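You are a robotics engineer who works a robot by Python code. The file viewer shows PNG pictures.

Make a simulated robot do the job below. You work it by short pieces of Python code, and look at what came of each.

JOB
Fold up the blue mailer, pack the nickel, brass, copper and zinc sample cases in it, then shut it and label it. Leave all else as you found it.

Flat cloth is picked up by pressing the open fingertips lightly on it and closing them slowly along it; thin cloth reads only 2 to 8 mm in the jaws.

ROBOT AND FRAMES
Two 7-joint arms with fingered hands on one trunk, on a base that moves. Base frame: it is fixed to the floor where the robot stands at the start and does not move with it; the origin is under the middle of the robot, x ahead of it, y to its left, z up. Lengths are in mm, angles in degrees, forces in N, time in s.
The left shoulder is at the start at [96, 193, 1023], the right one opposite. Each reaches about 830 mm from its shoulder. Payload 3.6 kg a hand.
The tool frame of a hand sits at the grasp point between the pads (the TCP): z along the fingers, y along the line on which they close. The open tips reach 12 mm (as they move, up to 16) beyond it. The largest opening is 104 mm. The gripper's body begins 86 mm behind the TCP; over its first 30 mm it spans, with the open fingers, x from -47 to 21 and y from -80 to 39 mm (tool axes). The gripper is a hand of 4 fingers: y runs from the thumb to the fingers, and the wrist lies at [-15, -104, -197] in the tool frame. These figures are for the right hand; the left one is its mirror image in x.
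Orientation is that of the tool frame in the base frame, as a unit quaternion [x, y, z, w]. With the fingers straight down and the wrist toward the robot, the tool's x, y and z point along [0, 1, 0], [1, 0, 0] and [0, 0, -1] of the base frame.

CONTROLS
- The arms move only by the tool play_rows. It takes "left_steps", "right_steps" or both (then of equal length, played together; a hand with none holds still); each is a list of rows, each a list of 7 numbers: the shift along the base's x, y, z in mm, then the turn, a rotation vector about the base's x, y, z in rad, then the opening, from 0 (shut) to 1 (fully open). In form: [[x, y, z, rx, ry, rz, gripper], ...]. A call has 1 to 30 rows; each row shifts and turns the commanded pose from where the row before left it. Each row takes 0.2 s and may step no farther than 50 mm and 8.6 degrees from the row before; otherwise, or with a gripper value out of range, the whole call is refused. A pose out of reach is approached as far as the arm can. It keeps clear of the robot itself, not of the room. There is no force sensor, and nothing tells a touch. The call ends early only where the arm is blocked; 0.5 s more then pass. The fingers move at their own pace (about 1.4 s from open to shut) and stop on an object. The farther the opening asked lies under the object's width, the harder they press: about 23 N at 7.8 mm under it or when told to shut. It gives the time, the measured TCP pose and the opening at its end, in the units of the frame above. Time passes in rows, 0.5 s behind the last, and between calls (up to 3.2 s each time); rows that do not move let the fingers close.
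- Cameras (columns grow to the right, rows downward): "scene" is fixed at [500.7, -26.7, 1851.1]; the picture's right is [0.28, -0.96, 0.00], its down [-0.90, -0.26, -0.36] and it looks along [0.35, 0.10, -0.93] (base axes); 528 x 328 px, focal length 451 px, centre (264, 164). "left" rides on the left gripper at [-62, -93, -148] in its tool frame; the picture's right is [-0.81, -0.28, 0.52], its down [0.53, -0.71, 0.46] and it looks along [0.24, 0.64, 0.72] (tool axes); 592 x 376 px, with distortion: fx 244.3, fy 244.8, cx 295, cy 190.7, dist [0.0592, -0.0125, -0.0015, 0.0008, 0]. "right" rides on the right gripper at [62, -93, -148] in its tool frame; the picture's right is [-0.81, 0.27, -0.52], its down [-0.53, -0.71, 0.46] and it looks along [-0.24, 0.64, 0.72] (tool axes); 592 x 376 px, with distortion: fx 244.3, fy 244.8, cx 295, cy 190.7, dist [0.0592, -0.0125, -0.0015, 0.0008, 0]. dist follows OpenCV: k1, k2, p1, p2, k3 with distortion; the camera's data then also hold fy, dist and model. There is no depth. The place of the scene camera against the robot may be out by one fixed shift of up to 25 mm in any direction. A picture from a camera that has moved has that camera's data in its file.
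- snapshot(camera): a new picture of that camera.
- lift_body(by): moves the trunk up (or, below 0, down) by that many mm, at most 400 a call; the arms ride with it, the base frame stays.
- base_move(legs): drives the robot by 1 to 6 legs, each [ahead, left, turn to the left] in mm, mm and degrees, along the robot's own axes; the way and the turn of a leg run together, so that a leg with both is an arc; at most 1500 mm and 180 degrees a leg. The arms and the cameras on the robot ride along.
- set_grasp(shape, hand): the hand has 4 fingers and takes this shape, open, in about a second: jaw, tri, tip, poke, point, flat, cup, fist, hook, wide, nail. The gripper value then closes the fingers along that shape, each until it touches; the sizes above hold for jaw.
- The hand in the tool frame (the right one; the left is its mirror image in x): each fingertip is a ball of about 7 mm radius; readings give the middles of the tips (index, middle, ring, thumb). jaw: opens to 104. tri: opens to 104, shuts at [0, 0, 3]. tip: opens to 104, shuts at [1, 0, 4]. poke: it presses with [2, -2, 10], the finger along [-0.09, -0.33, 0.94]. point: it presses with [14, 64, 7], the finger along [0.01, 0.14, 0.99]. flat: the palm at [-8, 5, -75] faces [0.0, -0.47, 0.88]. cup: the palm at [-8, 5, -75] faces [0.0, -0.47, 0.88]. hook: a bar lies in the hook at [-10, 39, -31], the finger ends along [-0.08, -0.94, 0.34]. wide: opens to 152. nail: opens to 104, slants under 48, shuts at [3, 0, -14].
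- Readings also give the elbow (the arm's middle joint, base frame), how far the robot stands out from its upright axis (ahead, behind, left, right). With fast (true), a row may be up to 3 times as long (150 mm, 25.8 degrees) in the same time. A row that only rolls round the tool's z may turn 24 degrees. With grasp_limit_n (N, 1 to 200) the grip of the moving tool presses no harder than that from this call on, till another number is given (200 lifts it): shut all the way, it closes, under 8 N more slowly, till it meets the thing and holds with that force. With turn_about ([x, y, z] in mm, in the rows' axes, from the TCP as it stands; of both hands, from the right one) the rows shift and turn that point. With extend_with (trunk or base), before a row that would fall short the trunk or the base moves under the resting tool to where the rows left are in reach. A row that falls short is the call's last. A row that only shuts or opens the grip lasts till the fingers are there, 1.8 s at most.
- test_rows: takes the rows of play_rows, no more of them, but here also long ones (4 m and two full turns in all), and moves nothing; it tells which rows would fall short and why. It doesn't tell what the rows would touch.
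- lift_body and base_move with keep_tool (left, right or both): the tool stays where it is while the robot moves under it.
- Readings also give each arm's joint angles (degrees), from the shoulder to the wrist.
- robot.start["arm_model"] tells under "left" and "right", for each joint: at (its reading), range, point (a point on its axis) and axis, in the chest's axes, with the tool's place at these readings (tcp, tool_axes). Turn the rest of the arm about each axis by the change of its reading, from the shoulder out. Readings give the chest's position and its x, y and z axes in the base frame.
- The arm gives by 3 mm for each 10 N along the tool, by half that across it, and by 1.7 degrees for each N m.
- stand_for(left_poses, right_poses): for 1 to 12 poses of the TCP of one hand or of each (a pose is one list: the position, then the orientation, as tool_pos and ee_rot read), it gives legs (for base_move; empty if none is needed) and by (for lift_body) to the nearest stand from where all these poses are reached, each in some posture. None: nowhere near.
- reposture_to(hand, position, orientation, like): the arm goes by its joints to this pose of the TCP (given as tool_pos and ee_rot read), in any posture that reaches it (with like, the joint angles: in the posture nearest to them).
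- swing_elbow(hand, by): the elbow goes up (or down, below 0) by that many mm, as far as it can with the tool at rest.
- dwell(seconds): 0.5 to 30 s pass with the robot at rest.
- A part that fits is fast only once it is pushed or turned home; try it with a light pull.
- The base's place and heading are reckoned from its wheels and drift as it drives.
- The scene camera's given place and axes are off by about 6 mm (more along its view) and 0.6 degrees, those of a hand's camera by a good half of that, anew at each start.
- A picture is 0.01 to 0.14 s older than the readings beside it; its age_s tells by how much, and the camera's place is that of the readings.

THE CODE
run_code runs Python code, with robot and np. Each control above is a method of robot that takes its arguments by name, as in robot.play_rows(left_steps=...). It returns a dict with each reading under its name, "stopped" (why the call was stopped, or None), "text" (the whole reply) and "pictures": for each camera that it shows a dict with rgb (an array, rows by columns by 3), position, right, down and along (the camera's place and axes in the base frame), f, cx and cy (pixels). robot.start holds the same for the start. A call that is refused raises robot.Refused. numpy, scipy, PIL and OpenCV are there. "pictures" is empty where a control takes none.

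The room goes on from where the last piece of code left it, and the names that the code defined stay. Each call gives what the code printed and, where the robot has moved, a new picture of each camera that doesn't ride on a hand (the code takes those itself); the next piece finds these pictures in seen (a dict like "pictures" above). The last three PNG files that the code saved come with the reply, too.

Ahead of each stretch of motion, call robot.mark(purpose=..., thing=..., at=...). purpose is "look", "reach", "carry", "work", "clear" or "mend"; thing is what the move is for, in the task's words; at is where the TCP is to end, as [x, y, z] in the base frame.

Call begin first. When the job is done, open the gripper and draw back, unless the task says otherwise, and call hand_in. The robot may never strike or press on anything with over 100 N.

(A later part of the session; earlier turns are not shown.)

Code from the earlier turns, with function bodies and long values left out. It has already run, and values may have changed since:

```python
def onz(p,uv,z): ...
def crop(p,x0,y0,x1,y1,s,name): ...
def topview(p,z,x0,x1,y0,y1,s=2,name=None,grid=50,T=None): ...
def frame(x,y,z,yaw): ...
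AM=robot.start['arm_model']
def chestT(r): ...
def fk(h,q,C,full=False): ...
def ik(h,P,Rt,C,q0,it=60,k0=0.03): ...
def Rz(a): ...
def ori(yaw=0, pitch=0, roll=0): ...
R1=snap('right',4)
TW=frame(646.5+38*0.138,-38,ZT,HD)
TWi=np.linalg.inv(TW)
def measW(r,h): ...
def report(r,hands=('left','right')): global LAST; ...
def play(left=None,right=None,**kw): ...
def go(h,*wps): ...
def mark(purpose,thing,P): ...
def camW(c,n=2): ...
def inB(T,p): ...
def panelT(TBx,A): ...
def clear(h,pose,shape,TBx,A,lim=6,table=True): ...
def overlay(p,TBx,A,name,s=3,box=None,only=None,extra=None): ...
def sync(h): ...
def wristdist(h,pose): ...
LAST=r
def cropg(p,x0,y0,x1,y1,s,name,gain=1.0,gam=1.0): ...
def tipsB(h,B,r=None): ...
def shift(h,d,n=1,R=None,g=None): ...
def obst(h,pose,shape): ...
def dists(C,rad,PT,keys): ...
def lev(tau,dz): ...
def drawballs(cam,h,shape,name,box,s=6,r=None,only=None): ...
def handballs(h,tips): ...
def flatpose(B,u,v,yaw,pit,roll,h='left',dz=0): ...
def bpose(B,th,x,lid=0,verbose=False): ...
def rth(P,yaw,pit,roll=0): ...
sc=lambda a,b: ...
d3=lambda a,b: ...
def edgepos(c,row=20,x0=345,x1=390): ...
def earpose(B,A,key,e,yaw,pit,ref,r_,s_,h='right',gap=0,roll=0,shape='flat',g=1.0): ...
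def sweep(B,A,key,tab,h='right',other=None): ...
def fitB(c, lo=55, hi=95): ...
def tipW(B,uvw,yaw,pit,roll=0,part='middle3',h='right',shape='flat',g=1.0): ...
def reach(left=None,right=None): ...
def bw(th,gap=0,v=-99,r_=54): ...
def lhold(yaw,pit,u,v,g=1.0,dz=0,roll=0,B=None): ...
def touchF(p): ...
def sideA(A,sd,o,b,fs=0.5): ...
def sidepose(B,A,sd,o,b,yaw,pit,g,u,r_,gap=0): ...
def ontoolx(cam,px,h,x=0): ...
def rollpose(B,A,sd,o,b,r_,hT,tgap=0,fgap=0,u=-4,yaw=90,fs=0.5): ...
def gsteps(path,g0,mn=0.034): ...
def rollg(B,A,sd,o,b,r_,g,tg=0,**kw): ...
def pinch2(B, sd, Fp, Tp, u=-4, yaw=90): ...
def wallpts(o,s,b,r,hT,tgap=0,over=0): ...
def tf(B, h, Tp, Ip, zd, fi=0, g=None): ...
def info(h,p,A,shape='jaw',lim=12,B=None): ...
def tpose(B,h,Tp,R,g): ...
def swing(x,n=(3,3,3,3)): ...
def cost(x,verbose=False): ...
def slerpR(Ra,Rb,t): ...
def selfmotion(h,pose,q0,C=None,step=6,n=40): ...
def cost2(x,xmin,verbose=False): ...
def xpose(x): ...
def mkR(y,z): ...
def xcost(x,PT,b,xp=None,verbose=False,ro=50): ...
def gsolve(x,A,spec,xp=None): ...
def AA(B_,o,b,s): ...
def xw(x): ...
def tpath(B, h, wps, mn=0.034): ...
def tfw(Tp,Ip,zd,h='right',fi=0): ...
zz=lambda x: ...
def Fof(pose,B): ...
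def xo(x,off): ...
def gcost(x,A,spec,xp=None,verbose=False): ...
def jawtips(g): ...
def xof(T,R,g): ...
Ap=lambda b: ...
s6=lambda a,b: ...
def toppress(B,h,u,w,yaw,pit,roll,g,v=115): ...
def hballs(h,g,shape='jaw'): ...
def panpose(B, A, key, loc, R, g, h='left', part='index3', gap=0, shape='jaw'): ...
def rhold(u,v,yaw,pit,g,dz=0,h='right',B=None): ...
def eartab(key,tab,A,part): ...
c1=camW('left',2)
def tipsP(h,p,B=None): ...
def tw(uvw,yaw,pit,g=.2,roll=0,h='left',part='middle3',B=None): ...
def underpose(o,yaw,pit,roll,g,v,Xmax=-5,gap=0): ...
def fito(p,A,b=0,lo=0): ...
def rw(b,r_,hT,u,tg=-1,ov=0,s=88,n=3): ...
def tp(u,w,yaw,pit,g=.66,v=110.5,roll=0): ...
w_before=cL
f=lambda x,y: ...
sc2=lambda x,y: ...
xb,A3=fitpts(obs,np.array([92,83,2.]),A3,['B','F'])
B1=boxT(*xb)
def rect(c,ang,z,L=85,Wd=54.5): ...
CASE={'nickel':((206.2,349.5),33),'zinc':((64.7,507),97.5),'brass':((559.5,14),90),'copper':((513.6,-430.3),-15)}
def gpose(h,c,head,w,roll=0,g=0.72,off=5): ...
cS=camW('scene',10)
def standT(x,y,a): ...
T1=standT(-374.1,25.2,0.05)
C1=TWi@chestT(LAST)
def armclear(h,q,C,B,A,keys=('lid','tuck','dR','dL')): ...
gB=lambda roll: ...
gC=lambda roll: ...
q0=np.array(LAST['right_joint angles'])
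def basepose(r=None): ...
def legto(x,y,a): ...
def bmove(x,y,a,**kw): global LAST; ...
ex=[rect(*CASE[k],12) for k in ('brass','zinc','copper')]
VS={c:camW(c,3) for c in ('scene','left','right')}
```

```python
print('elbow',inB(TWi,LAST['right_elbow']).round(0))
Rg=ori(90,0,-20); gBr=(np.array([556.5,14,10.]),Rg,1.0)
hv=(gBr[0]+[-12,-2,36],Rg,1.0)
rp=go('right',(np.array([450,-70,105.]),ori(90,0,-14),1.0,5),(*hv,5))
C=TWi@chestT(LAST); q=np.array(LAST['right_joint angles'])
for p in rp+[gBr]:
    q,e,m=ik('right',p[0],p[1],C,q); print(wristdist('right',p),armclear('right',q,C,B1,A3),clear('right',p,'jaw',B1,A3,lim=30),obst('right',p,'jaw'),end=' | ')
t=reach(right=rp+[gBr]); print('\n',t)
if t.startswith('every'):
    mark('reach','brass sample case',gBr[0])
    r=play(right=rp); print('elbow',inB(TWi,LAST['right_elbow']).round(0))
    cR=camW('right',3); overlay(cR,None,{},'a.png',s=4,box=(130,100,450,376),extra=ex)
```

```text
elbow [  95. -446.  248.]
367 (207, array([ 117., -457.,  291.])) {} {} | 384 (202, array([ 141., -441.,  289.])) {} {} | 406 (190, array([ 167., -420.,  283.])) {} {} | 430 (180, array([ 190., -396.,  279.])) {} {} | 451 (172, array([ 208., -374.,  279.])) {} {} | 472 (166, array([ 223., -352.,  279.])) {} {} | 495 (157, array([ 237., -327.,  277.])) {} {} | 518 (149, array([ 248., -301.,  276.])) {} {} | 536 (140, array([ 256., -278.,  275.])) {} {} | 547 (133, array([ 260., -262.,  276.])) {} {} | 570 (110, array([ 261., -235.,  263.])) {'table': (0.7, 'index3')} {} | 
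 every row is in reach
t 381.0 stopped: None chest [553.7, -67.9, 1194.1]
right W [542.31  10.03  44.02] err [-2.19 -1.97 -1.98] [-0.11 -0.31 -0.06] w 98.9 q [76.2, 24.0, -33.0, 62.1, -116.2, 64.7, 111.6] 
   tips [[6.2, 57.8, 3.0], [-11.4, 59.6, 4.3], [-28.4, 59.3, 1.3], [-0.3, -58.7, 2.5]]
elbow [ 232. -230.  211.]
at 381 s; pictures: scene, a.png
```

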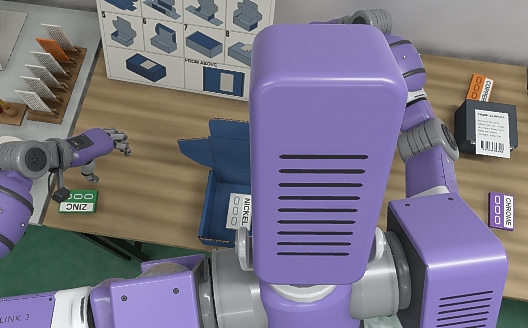

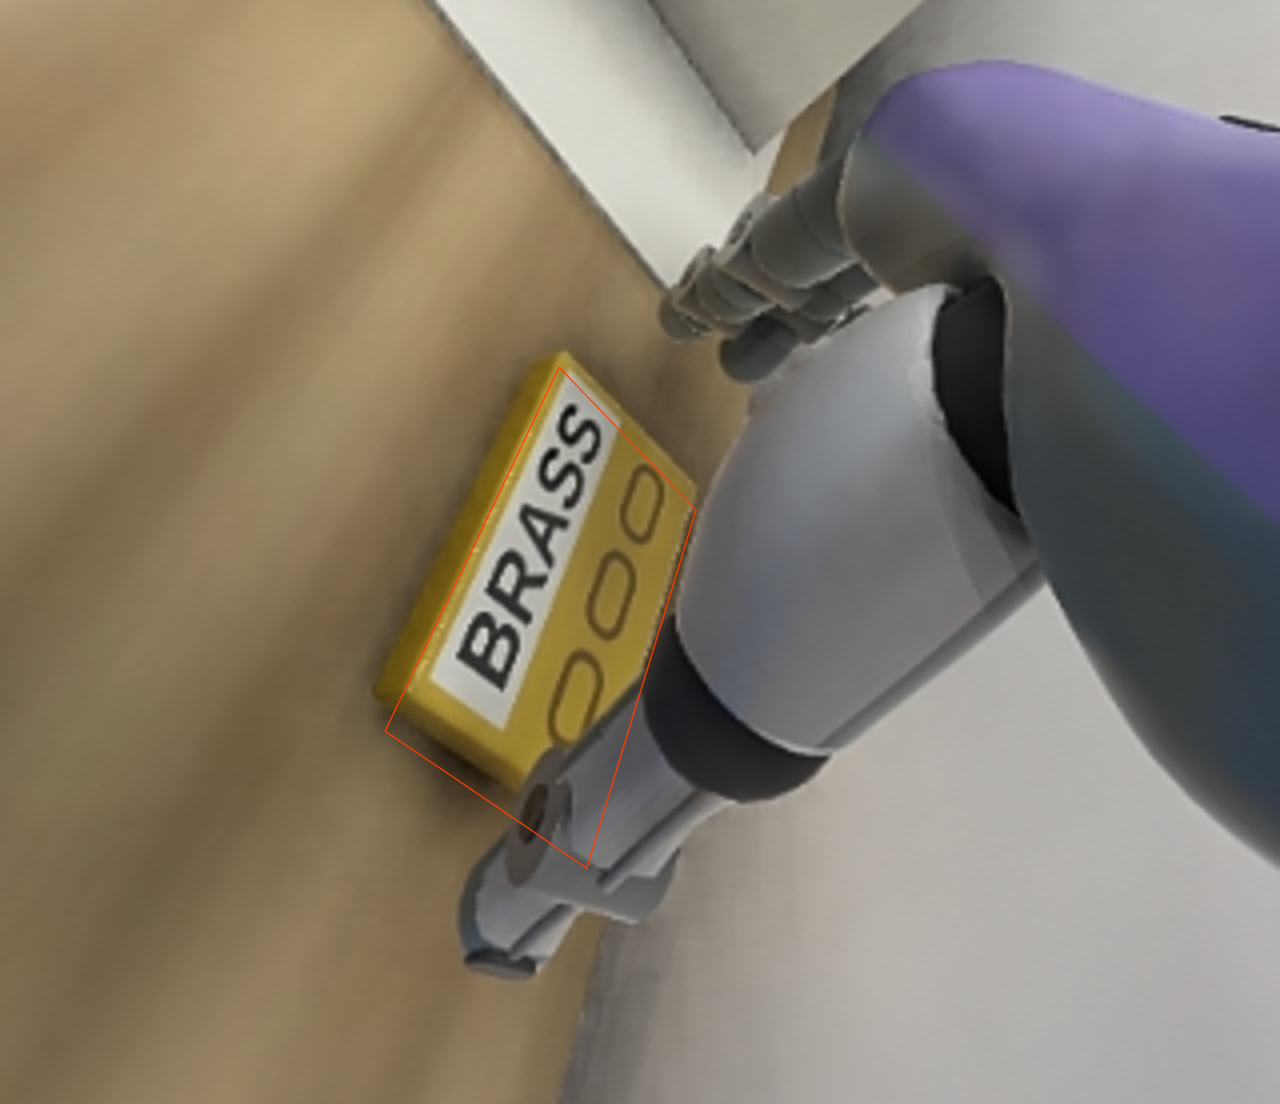

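```python
f=lambda x,y:(130+x/4,100+y/4)
for z in (12,10,14): print(z,onz(cR,[f(565,351),f(402,690),f(699,489)],z).round(1).tolist())
print(onz(cR,[f(376,697),f(535,360)],-1.5).round(1).tolist())
topview(cR,12,500,620,-60,90,s=6,name='a.png',grid=10)
```

```text
12 [[531.9, 61.2, 12.0], [531.8, -21.5, 12.0], [585.7, 62.1, 12.0]]
10 [[533.2, 63.1, 10.0], [533.1, -20.7, 10.0], [587.7, 64.0, 10.0]]
14 [[530.7, 59.3, 14.0], [530.6, -22.2, 14.0], [583.7, 60.2, 14.0]]
[[535.8, -19.9, -1.5], [533.8, 64.8, -1.5]]
at 381 s; pictures: a.png
```

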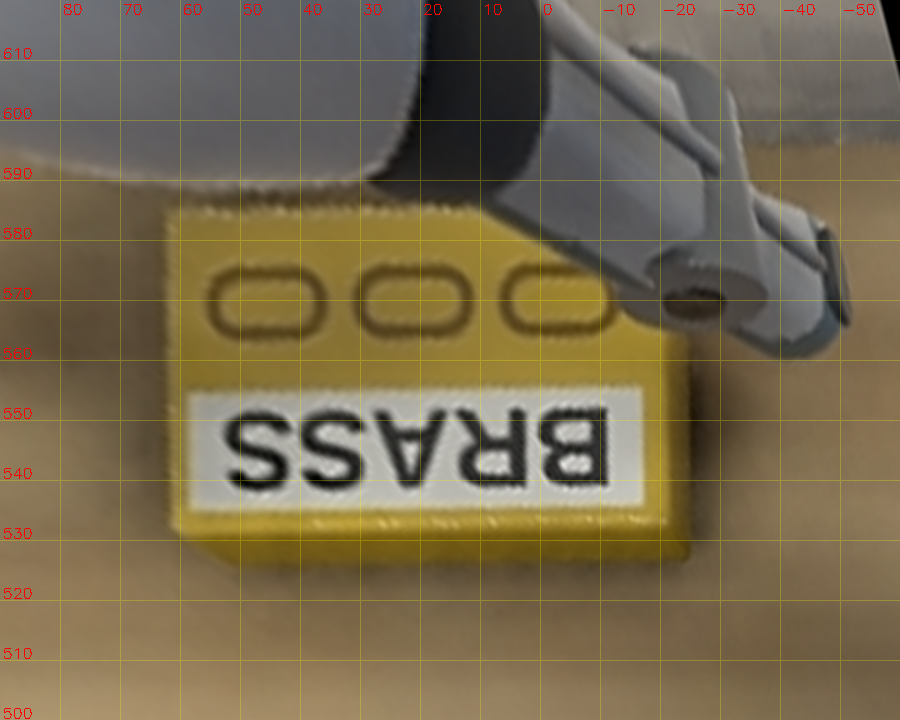

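```python
P=np.array([558.5,22.3,11.3])
rp=go('right',(P+[-3,0,17],Rg,1.0,2),(P,Rg,1.0,3))
r=play(right=rp+[(P,Rg,0.68)]); T=tipsB('right',np.eye(4)); print(T.round(1))
gBr_meas=measW(LAST,'right')
if 88<T[0,1]-T[3,1]<98:
    mark('carry','brass sample case',inB(B1,[5,-42,14]))
    r=play(right=go('right',shift('right',[-14,-4,36],3)))
    cR=camW('right',2); cropg(cR,130,100,450,376,4,'a.png')
```

```text
t 383.4 stopped: None chest [553.7, -67.8, 1194.1]
right W [558.08  21.18  10.92] err [-0.42 -1.12 -0.38] [-0.11 -0.31 -0.06] w 88.3 q [78.9, 18.8, -33.5, 48.4, -115.1, 59.7, 103.4] 
   tips [[4.7, 50.7, 5.2], [-10.7, 49.1, 3.9], [-28.0, 47.8, 0.0], [0.0, -43.3, 3.6]]
[[555.5  71.9   4.3]
 [569.5  70.3  10.9]
 [584.4  69.   20.5]
 [559.3 -22.1   7.6]]
t 384.5 stopped: None chest [553.9, -67.7, 1194.1]
right W [544.42  17.31  46.72] err [-0.08 -0.99 -0.58] [ 0.02 -0.32 -0.16] w 87.7 q [77.2, 23.2, -33.7, 61.2, -116.5, 64.4, 112.2] 
   tips [[4.7, 50.7, 5.2], [-10.7, 49.1, 3.9], [-27.9, 47.1, 0.4], [0.0, -43.3, 3.6]]
at 384 s; pictures: scene, a.png
```

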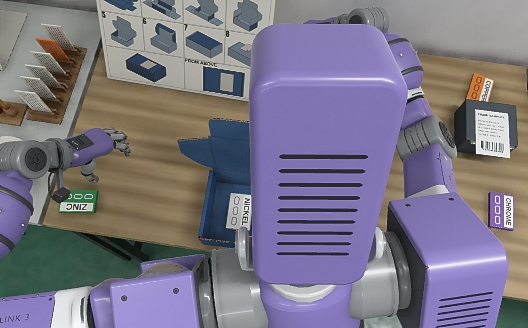

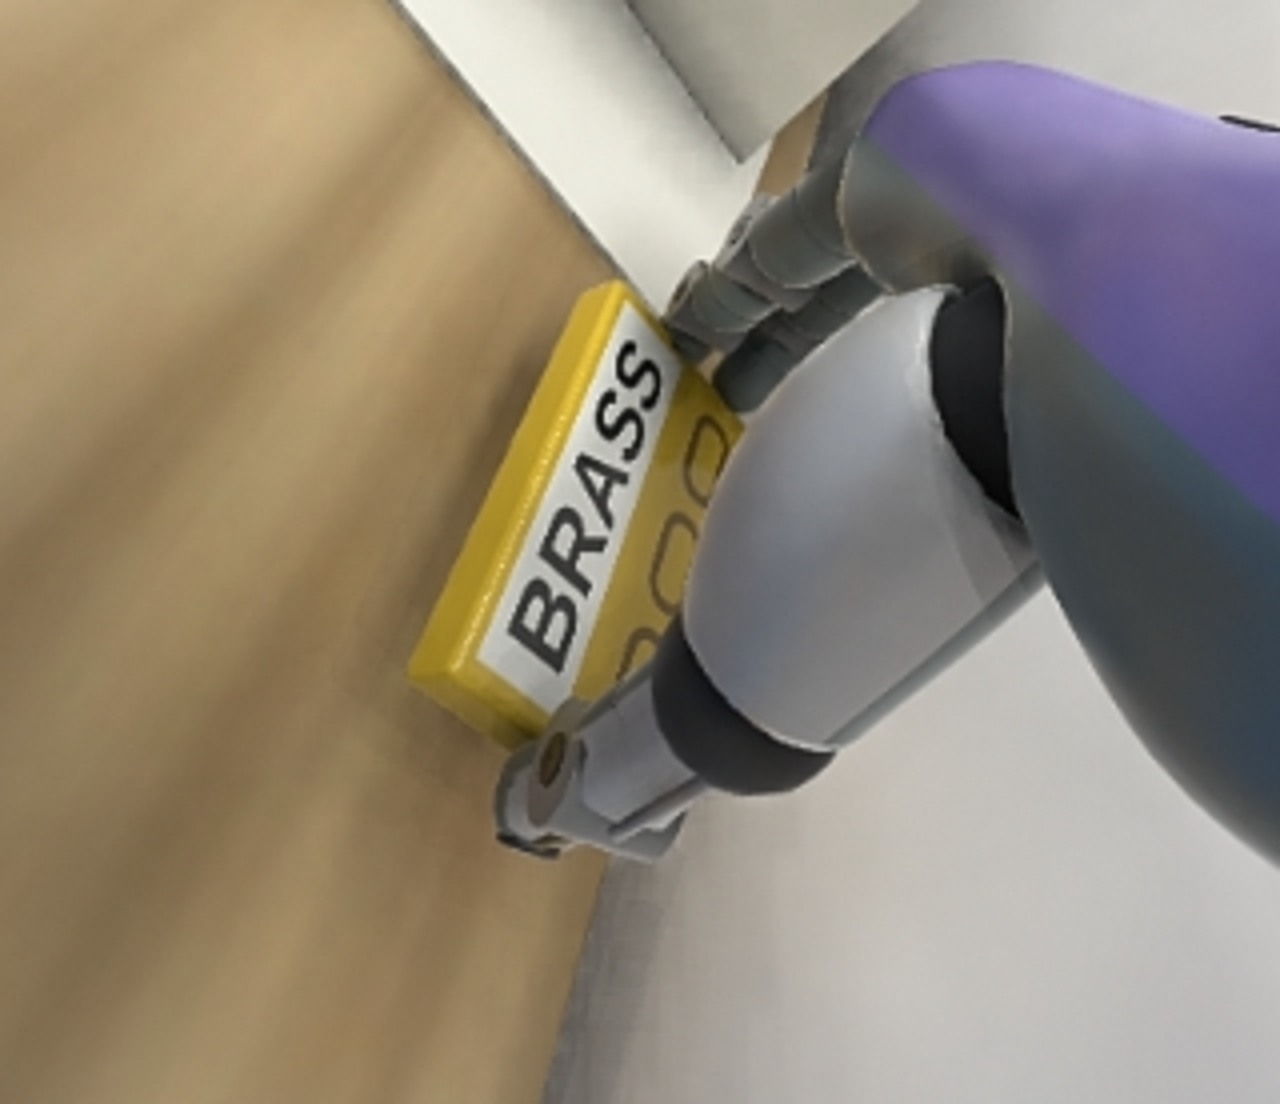

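```python
rp=go('right',(np.array([495,-65,112.]),Rg,0.68,5))
r=play(right=rp)
r=bmove(-345,0,0)
VS={c:camW(c,3) for c in ('scene','left','right')}
overlay(VS['scene'],B1,A3,'a.png',s=4,box=(120,60,430,328)); overlay(VS['left'],B1,A3,'b.png',s=3,extra=ex); overlay(VS['right'],B1,A3,'c.png',s=3,extra=ex)
```

```text
t 386.0 stopped: None chest [553.9, -67.7, 1194.4]
right W [493.87 -65.97 110.82] err [-1.13 -0.97 -1.18] [ 0.03 -0.21 -0.16] w 87.7 q [68.3, 38.8, -25.6, 87.4, -111.0, 74.7, 121.1] 
   tips [[4.7, 50.7, 5.2], [-10.7, 49.1, 3.9], [-27.9, 47.1, 0.4], [0.0, -43.3, 3.6]]
leg [-193.3   62.1  -17.5]
t 388.0 stopped: None chest [355.2, -78.4, 1193.8]
left W [ 55.2  341.36 109.72] err [0. 0. 0.] [0. 0. 0.] w 73.8 q [133.9, 95.3, -120.2, 114.5, -73.6, 48.3, 139.4] 
   tips [[-5.7, 43.2, 4.0], [11.1, 43.2, 4.0], [28.0, 42.6, 0.3], [0.7, -43.2, 4.0]]
right W [ 249.8  -232.8   110.82] err [0. 0. 0.] [0. 0. 0.] w 84.6 q [68.4, 38.8, -25.7, 87.3, -111.0, 74.7, 121.1] 
   tips [[7.1, 50.5, 4.8], [-10.7, 45.8, 4.1], [-27.9, 47.1, 0.4], [-1.2, -42.9, 4.2]]
base [-346.9   -0.7   -0.9] [651.0, 260.0, 569.0, 453.0]
at 388 s; pictures: scene, a.png, b.png, c.png
```

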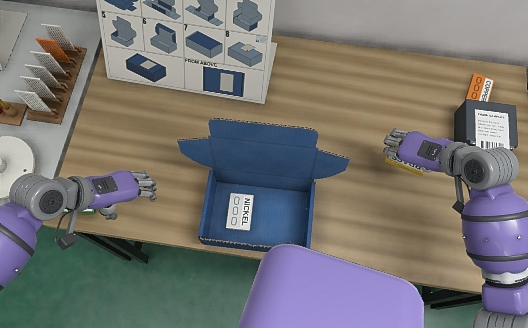

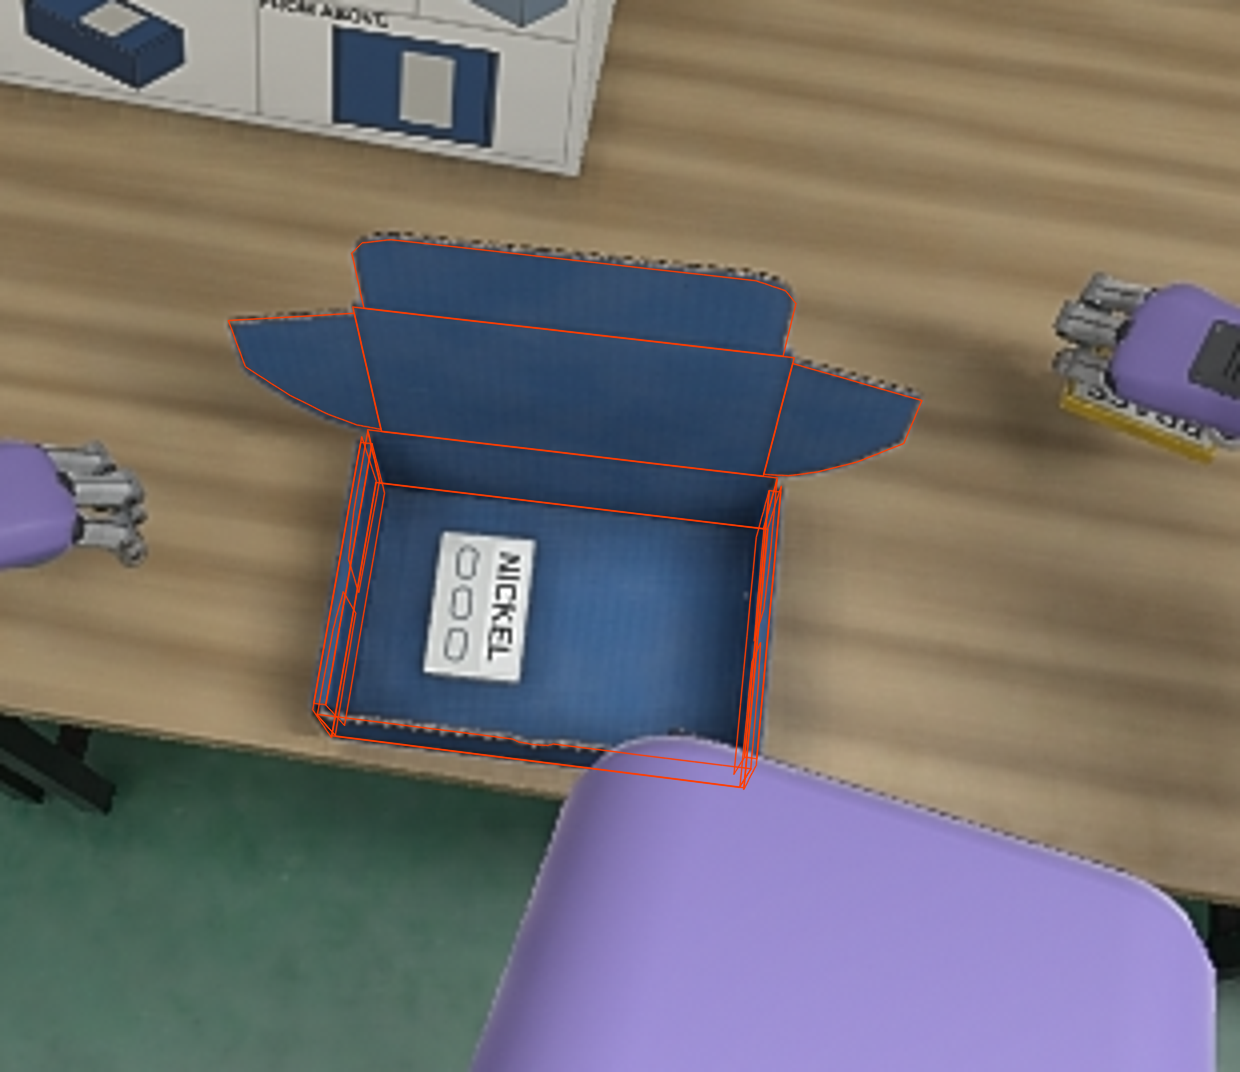

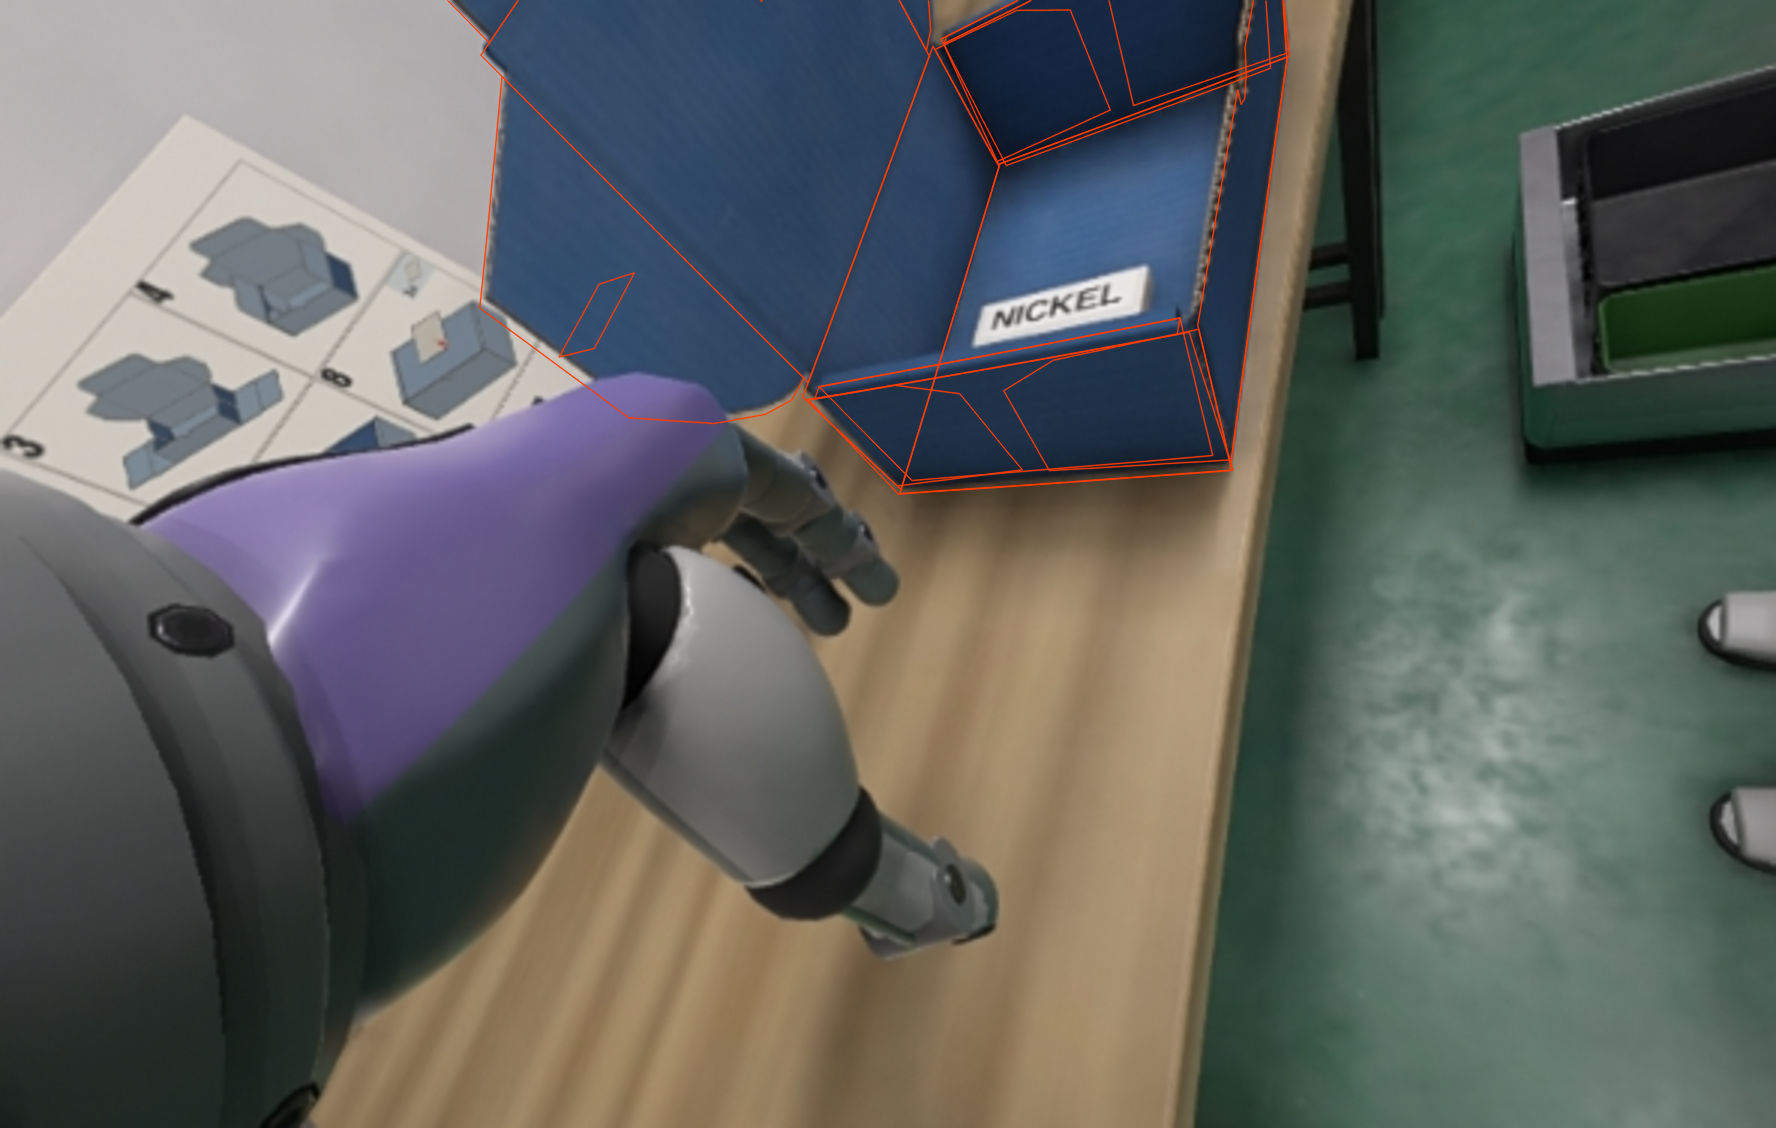

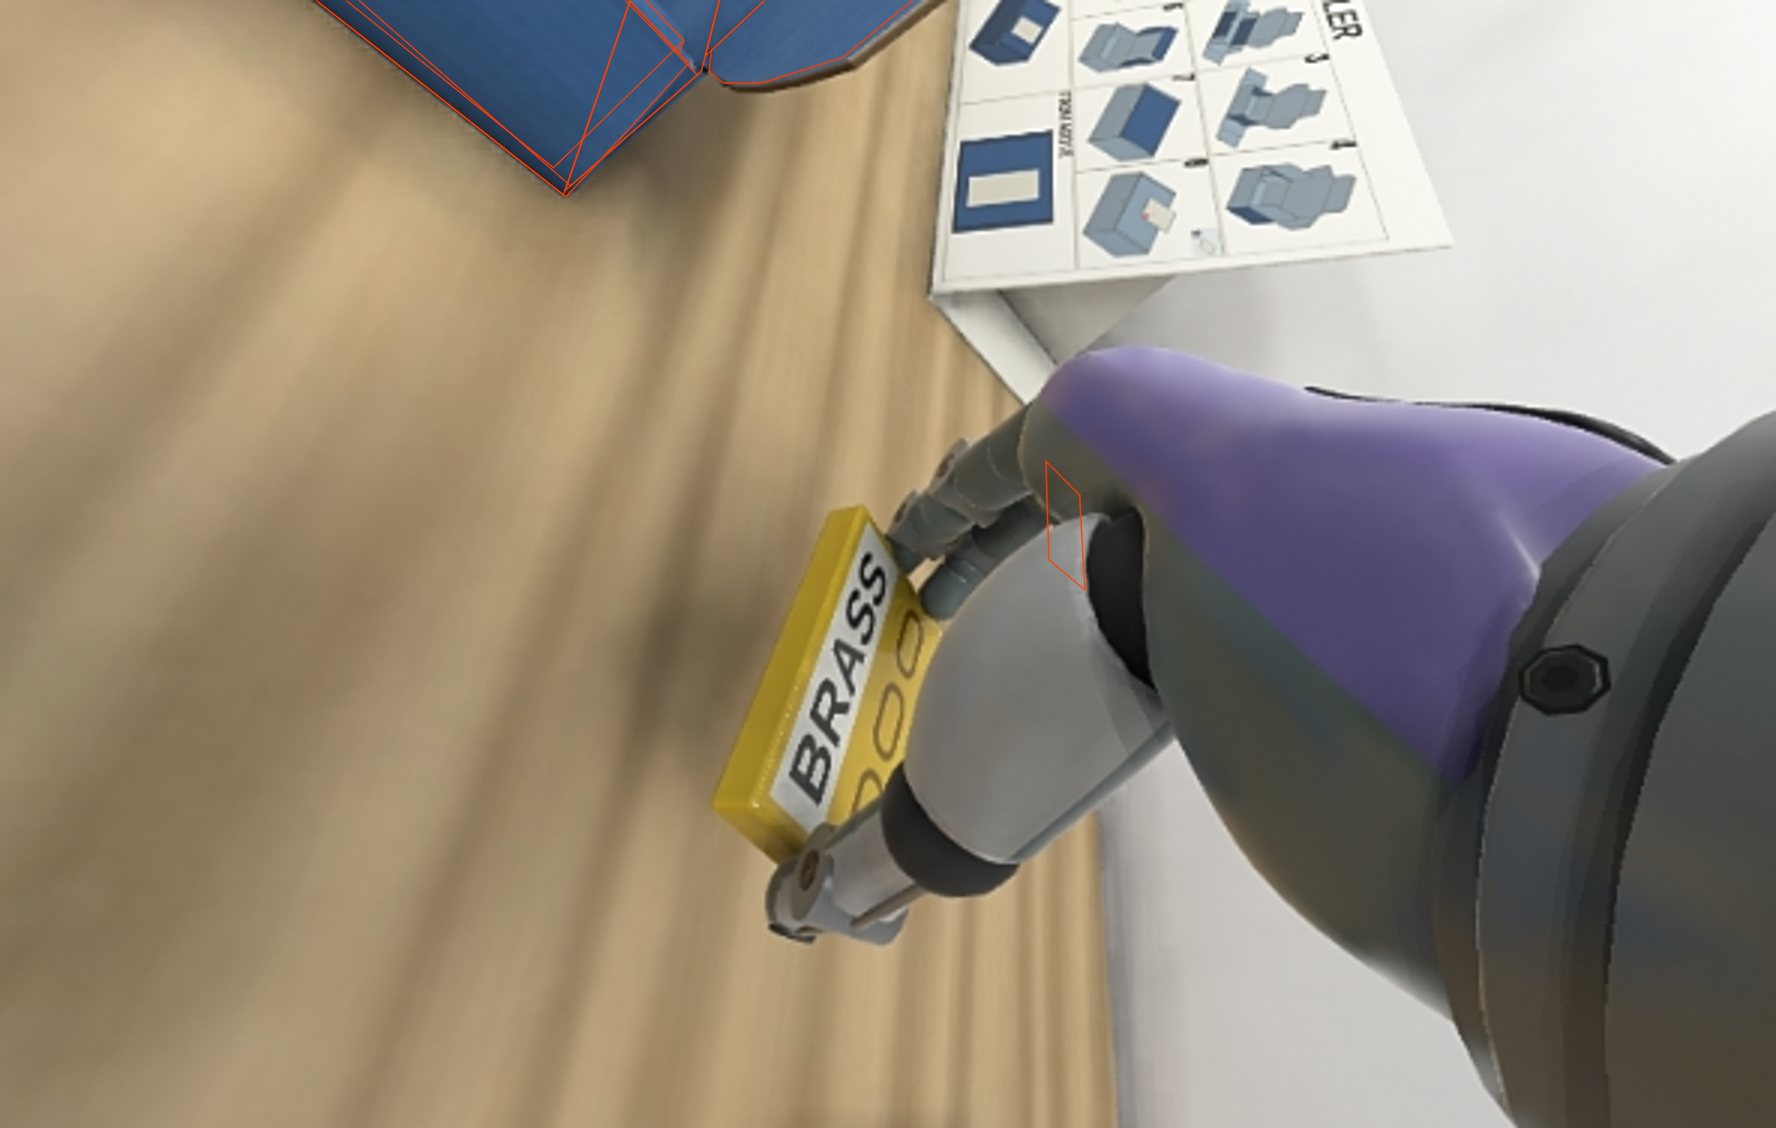

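```python
Rp_=B1[:3,:3]@ori(90,0,-19)
for v in (-40,-43,-46):
    P=inB(B1,[10,v,0]); P[2]=14; print(v,clear('right',(P,Rp_,.8),'jaw',B1,A3,lim=12,table=False),clear('right',(P,Rp_,.88),'jaw',B1,A3,lim=12,table=False))
plB=inB(B1,[10,-41,0]); plB[2]=14
rp=go('right',(np.array([150,-185,114.]),ori(80,0,-19),.68,3),(np.array([104,-70,116.]),ori(88,0,-19),.68,3),(plB+[-4,-3,86],Rp_,.68,3),(plB+[0,0,24],Rp_,.68,4))
print([(k,clear('right',(p[0],p[1],.8),'jaw',B1,A3,lim=14)) for k,p in enumerate(rp) if clear('right',(p[0],p[1],.8),'jaw',B1,A3,lim=14)])
print([inB(np.linalg.inv(B1),p[0]).round(0).tolist() for p in rp])
t=reach(right=rp+[(plB,Rp_,.68)]); print(t)
ok=all(min([v[0] for v in clear('right',(p[0],p[1],.8),'jaw',B1,A3,lim=9).values()]+[9])>3 for p in rp)
if t.startswith('every') and ok:
    mark('carry','brass sample case',plB)
    r=play(right=rp)
    cR=camW('right',2); overlay(cR,B1,A3,'a.png',s=3,only=['base','F','B','oL','oR'],extra=[rect(inB(B1,[5,43,0])[:2],1.75,15)])
```

```text
-40 {'base': (1.4, 'index3', 'in'), 'eFR': (11.1, 'th1', 'in'), 'eBR': (11.5, 'th2', 'in'), 'iR': (6.6, 'th2', 'out')} {'base': (1.5, 'index3', 'in'), 'eFR': (9.8, 'th2', 'in'), 'eBR': (9.1, 'th2', 'in'), 'oR': (10.6, 'th2', 'in'), 'iR': (4.1, 'th2', 'out')}
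-43 {'base': (1.4, 'index3', 'in'), 'eFR': (8.1, 'th1', 'in'), 'eBR': (8.6, 'th2', 'in'), 'oR': (10.1, 'th2', 'in'), 'iR': (3.6, 'th2', 'out')} {'base': (1.5, 'index3', 'in'), 'eFR': (7.0, 'th2', 'in'), 'eBR': (6.3, 'th2', 'in'), 'oR': (7.6, 'th2', 'in'), 'sR': (11.6, 'th1', 'in'), 'iR': (1.1, 'th2', 'out')}
-46 {'base': (1.4, 'index3', 'in'), 'eFR': (5.1, 'th1', 'in'), 'eBR': (5.8, 'th2', 'in'), 'oR': (7.1, 'th2', 'in'), 'sR': (9.6, 'thball', 'in'), 'iR': (0.6, 'th2', 'out')} {'base': (1.5, 'index3', 'in'), 'eFR': (4.0, 'th1', 'in'), 'eBR': (3.5, 'th2', 'in'), 'oR': (4.6, 'th2', 'in'), 'sR': (9.0, 'th1', 'in'), 'iR': (-1.9, 'th2', 'out')}
[(10, {'oR': (13.8, 'th2', 'in'), 'sR': (8.6, 'th2', 'out'), 'iR': (8.0, 'th2', 'out')}), (11, {'eFR': (12.6, 'th2', 'in'), 'eBR': (12.2, 'th2', 'in'), 'oR': (11.9, 'th2', 'in'), 'sR': (7.4, 'th2', 'in'), 'iR': (5.5, 'th2', 'out')}), (12, {'eFR': (11.4, 'th2', 'in'), 'eBR': (11.1, 'th2', 'in'), 'oR': (12.1, 'th2', 'in'), 'sR': (7.9, 'th1', 'out'), 'iR': (5.6, 'th2', 'out')})]
[[118.0, -311.0, 113.0], [78.0, -292.0, 114.0], [47.0, -269.0, 115.0], [27.0, -237.0, 116.0], [11.0, -194.0, 117.0], [4.0, -153.0, 117.0], [5.0, -108.0, 115.0], [5.0, -64.0, 109.0], [6.0, -44.0, 101.0], [6.0, -43.0, 89.0], [8.0, -42.0, 70.0], [9.0, -41.0, 52.0], [10.0, -41.0, 39.0]]
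every row is in reach
t 391.6 stopped: None chest [355.4, -78.5, 1193.7]
right W [107.39  41.22  37.02] err [ 1.11 -0.56 -0.98] [0.02 0.17 0.05] w 83.2 q [58.7, 19.6, -47.5, 108.3, -131.7, 73.2, 137.8] 
   tips [[6.1, 49.9, 5.0], [-10.7, 45.8, 4.1], [-27.9, 47.1, 0.4], [0.3, -43.7, 4.0]]
at 392 s; pictures: scene, a.png
```

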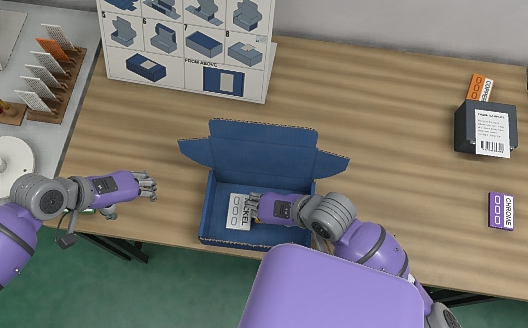

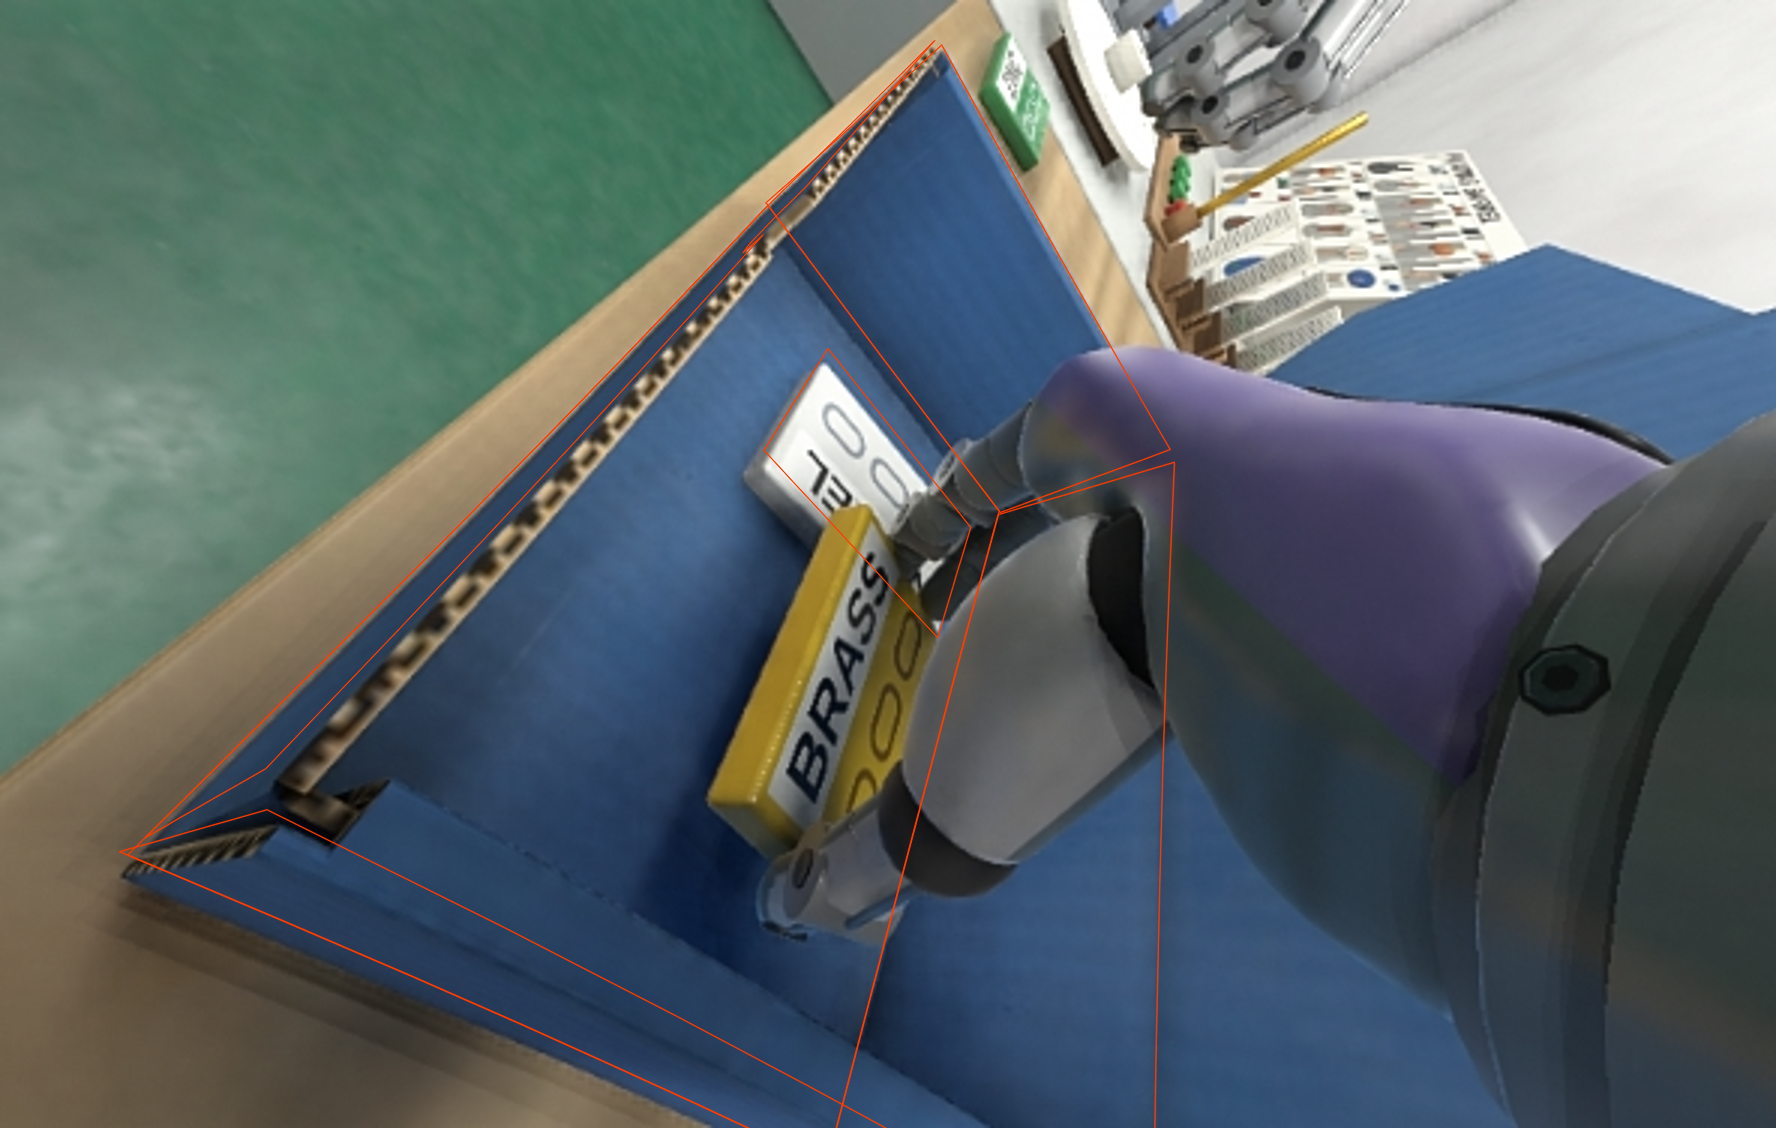

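```python
plB=inB(B1,[10,-45,0]); plB[2]=14.8
rp=go('right',(plB+[0,0,12],Rp_,.68,2),(plB,Rp_,.68,3))+[(plB,Rp_,.86)]
r=play(right=rp)
out=go('right',(plB+[-3,2,40],Rp_,.86,3),(plB+[-8,-8,95],Rp_,.86,2),(np.array([100,-90,122.]),ori(84,0,-14),.8,3),(np.array([130,-235,125.]),ori(62,0,-10),.72,4))
out=gsteps(out,.86)
print([(k,clear('right',p,'jaw',B1,A3,lim=8)) for k,p in enumerate(out) if clear('right',p,'jaw',B1,A3,lim=8)])
t=reach(right=out); print(t)
cR=camW('right',2); cropg(cR,130,100,450,376,3,'b.png')
```

```text
t 393.9 stopped: None chest [355.3, -78.5, 1193.7]
right W [109.1   38.96  14.42] err [ 2.7   1.18 -0.38] [ 0.05  0.28 -0.06] w 90.2 q [56.7, 20.0, -47.9, 106.0, -132.2, 70.1, 135.2] 
   tips [[5.9, 51.5, 3.3], [-11.8, 51.2, 3.4], [-27.7, 51.4, -0.1], [-0.2, -49.9, 3.7]]
[(0, {'eFR': (6.5, 'th2', 'in'), 'eBR': (6.3, 'th2', 'in'), 'oR': (7.2, 'th2', 'in'), 'sR': (6.4, 'th1', 'in'), 'iR': (0.7, 'th2', 'out')}), (1, {'eFR': (7.3, 'th2', 'in'), 'sR': (4.9, 'th1', 'out'), 'iR': (1.5, 'th2', 'out')}), (2, {'sR': (3.5, 'th2', 'in'), 'iR': (1.9, 'th2', 'out')}), (3, {'iR': (7.5, 'th3', 'out')})]
every row is in reach
at 394 s; pictures: scene, b.png
```

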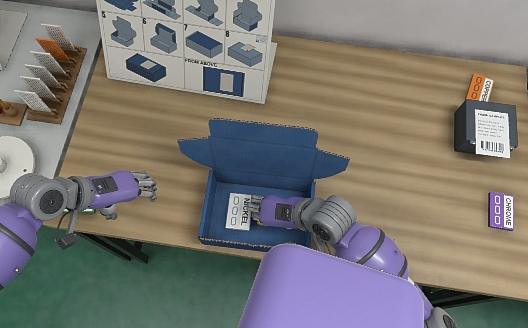

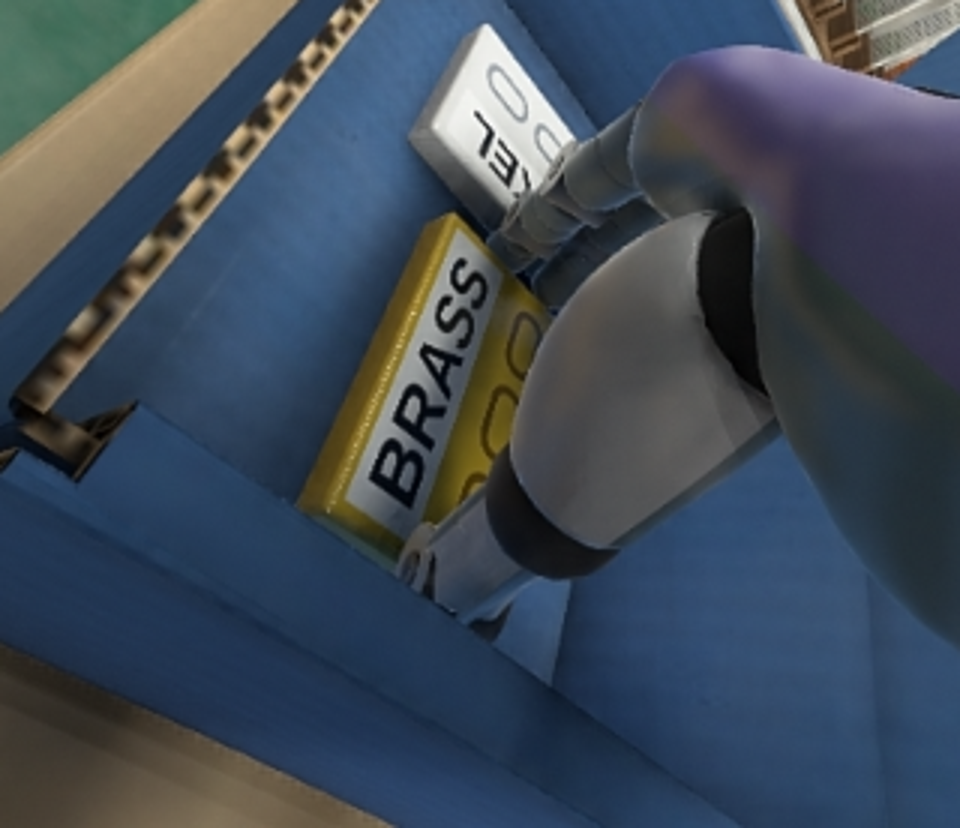

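```python
cams={k:v for k,v in globals().items() if isinstance(v,dict) and 'rgb' in v and 'position' in v}
for k,v in cams.items(): print(k,v['rgb'].shape,np.round(v['position']),np.round(v['along'],2))
crop(R1,0,0,592,376,2,'a.png'); crop(c1,0,0,592,376,2,'b.png'); crop(w_before,0,0,592,376,2,'c.png')
```

```text
S0 (328, 528, 3) [ 501.  -27. 1851.] [ 0.35  0.1  -0.93]
L0 (376, 592, 3) [ 459.   84. 1165.] [ 0.64  0.24 -0.72]
Sa (328, 528, 3) [ 494.  -29. 1840.] [ 0.34  0.1  -0.93]
La (376, 592, 3) [ 458.   85. 1165.] [ 0.65  0.25 -0.72]
Ra (376, 592, 3) [ 361. -183. 1144.] [ 0.65 -0.25 -0.72]
S1 (328, 528, 3) [ 501.  -27. 1851.] [ 0.35  0.1  -0.93]
L1 (376, 592, 3) [ 720.   81. 1165.] [ 0.6   0.33 -0.72]
R1 (376, 592, 3) [ 660. -196. 1144.] [ 0.67 -0.15 -0.73]
ca (376, 592, 3) [ 361. -183. 1144.] [ 0.65 -0.25 -0.72]
S2 (328, 528, 3) [ 501.  -27. 1851.] [ 0.35  0.1  -0.93]
L2 (376, 592, 3) [813.  48. 982.] [ 0.31 -0.63 -0.72]
R2 (376, 592, 3) [ 660. -196. 1144.] [ 0.67 -0.15 -0.72]
L3 (376, 592, 3) [811.  48. 961.] [ 0.31 -0.63 -0.71]
R3 (376, 592, 3) [ 659. -194. 1144.] [ 0.67 -0.15 -0.72]
cR (376, 592, 3) [ 11. -55. 133.] [ 0.44  0.66 -0.61]
cL (376, 592, 3) [ 31. 210. 185.] [ 0.27 -0.63 -0.73]
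cS (328, 528, 3) [-161.   27. 1032.] [ 0.35  0.06 -0.93]
SW0 (328, 528, 3) [-161.   27. 1032.] [ 0.35  0.06 -0.93]
Lz (376, 592, 3) [  65. -117.  139.] [ 0.7   0.03 -0.71]
Rz_ (376, 592, 3) [-39.  -4. 128.] [ 0.69 -0.36 -0.62]
Sz (328, 528, 3) [-161.   27. 1032.] [ 0.35  0.06 -0.93]
LW2 (376, 592, 3) [172.  61. 180.] [ 0.22 -0.66 -0.72]
RW0 (376, 592, 3) [-312. -106.  338.] [ 0.61 -0.33 -0.72]
c0 (376, 592, 3) [ -61. -162.  199.] [ 0.46  0.19 -0.87]
c1 (376, 592, 3) [-162.  313.  121.] [ 0.32 -0.91 -0.28]
L_ (376, 592, 3) [ 55. 293. 184.] [ 0.25 -0.66 -0.71]
R_ (376, 592, 3) [ -66. -311.  273.] [ 0.43  0.55 -0.72]
S_ (328, 528, 3) [-161.   27. 1032.] [ 0.35  0.06 -0.93]
R4 (376, 592, 3) [ -28. -252.  182.] [ 0.26  0.83 -0.5 ]
S4 (328, 528, 3) [-161.   27. 1032.] [ 0.35  0.06 -0.93]
L4 (376, 592, 3) [-111.    9.  190.] [ 0.52 -0.12 -0.85]
c2 (376, 592, 3) [ -43. -128.  168.] [ 0.32  0.52 -0.79]
w_before (376, 592, 3) [ 20. 192. 185.] [ 0.2  -0.67 -0.72]
S_before (328, 528, 3) [-161.   27. 1032.] [ 0.35  0.06 -0.93]
at 394 s; pictures: a.png, b.png, c.png
```

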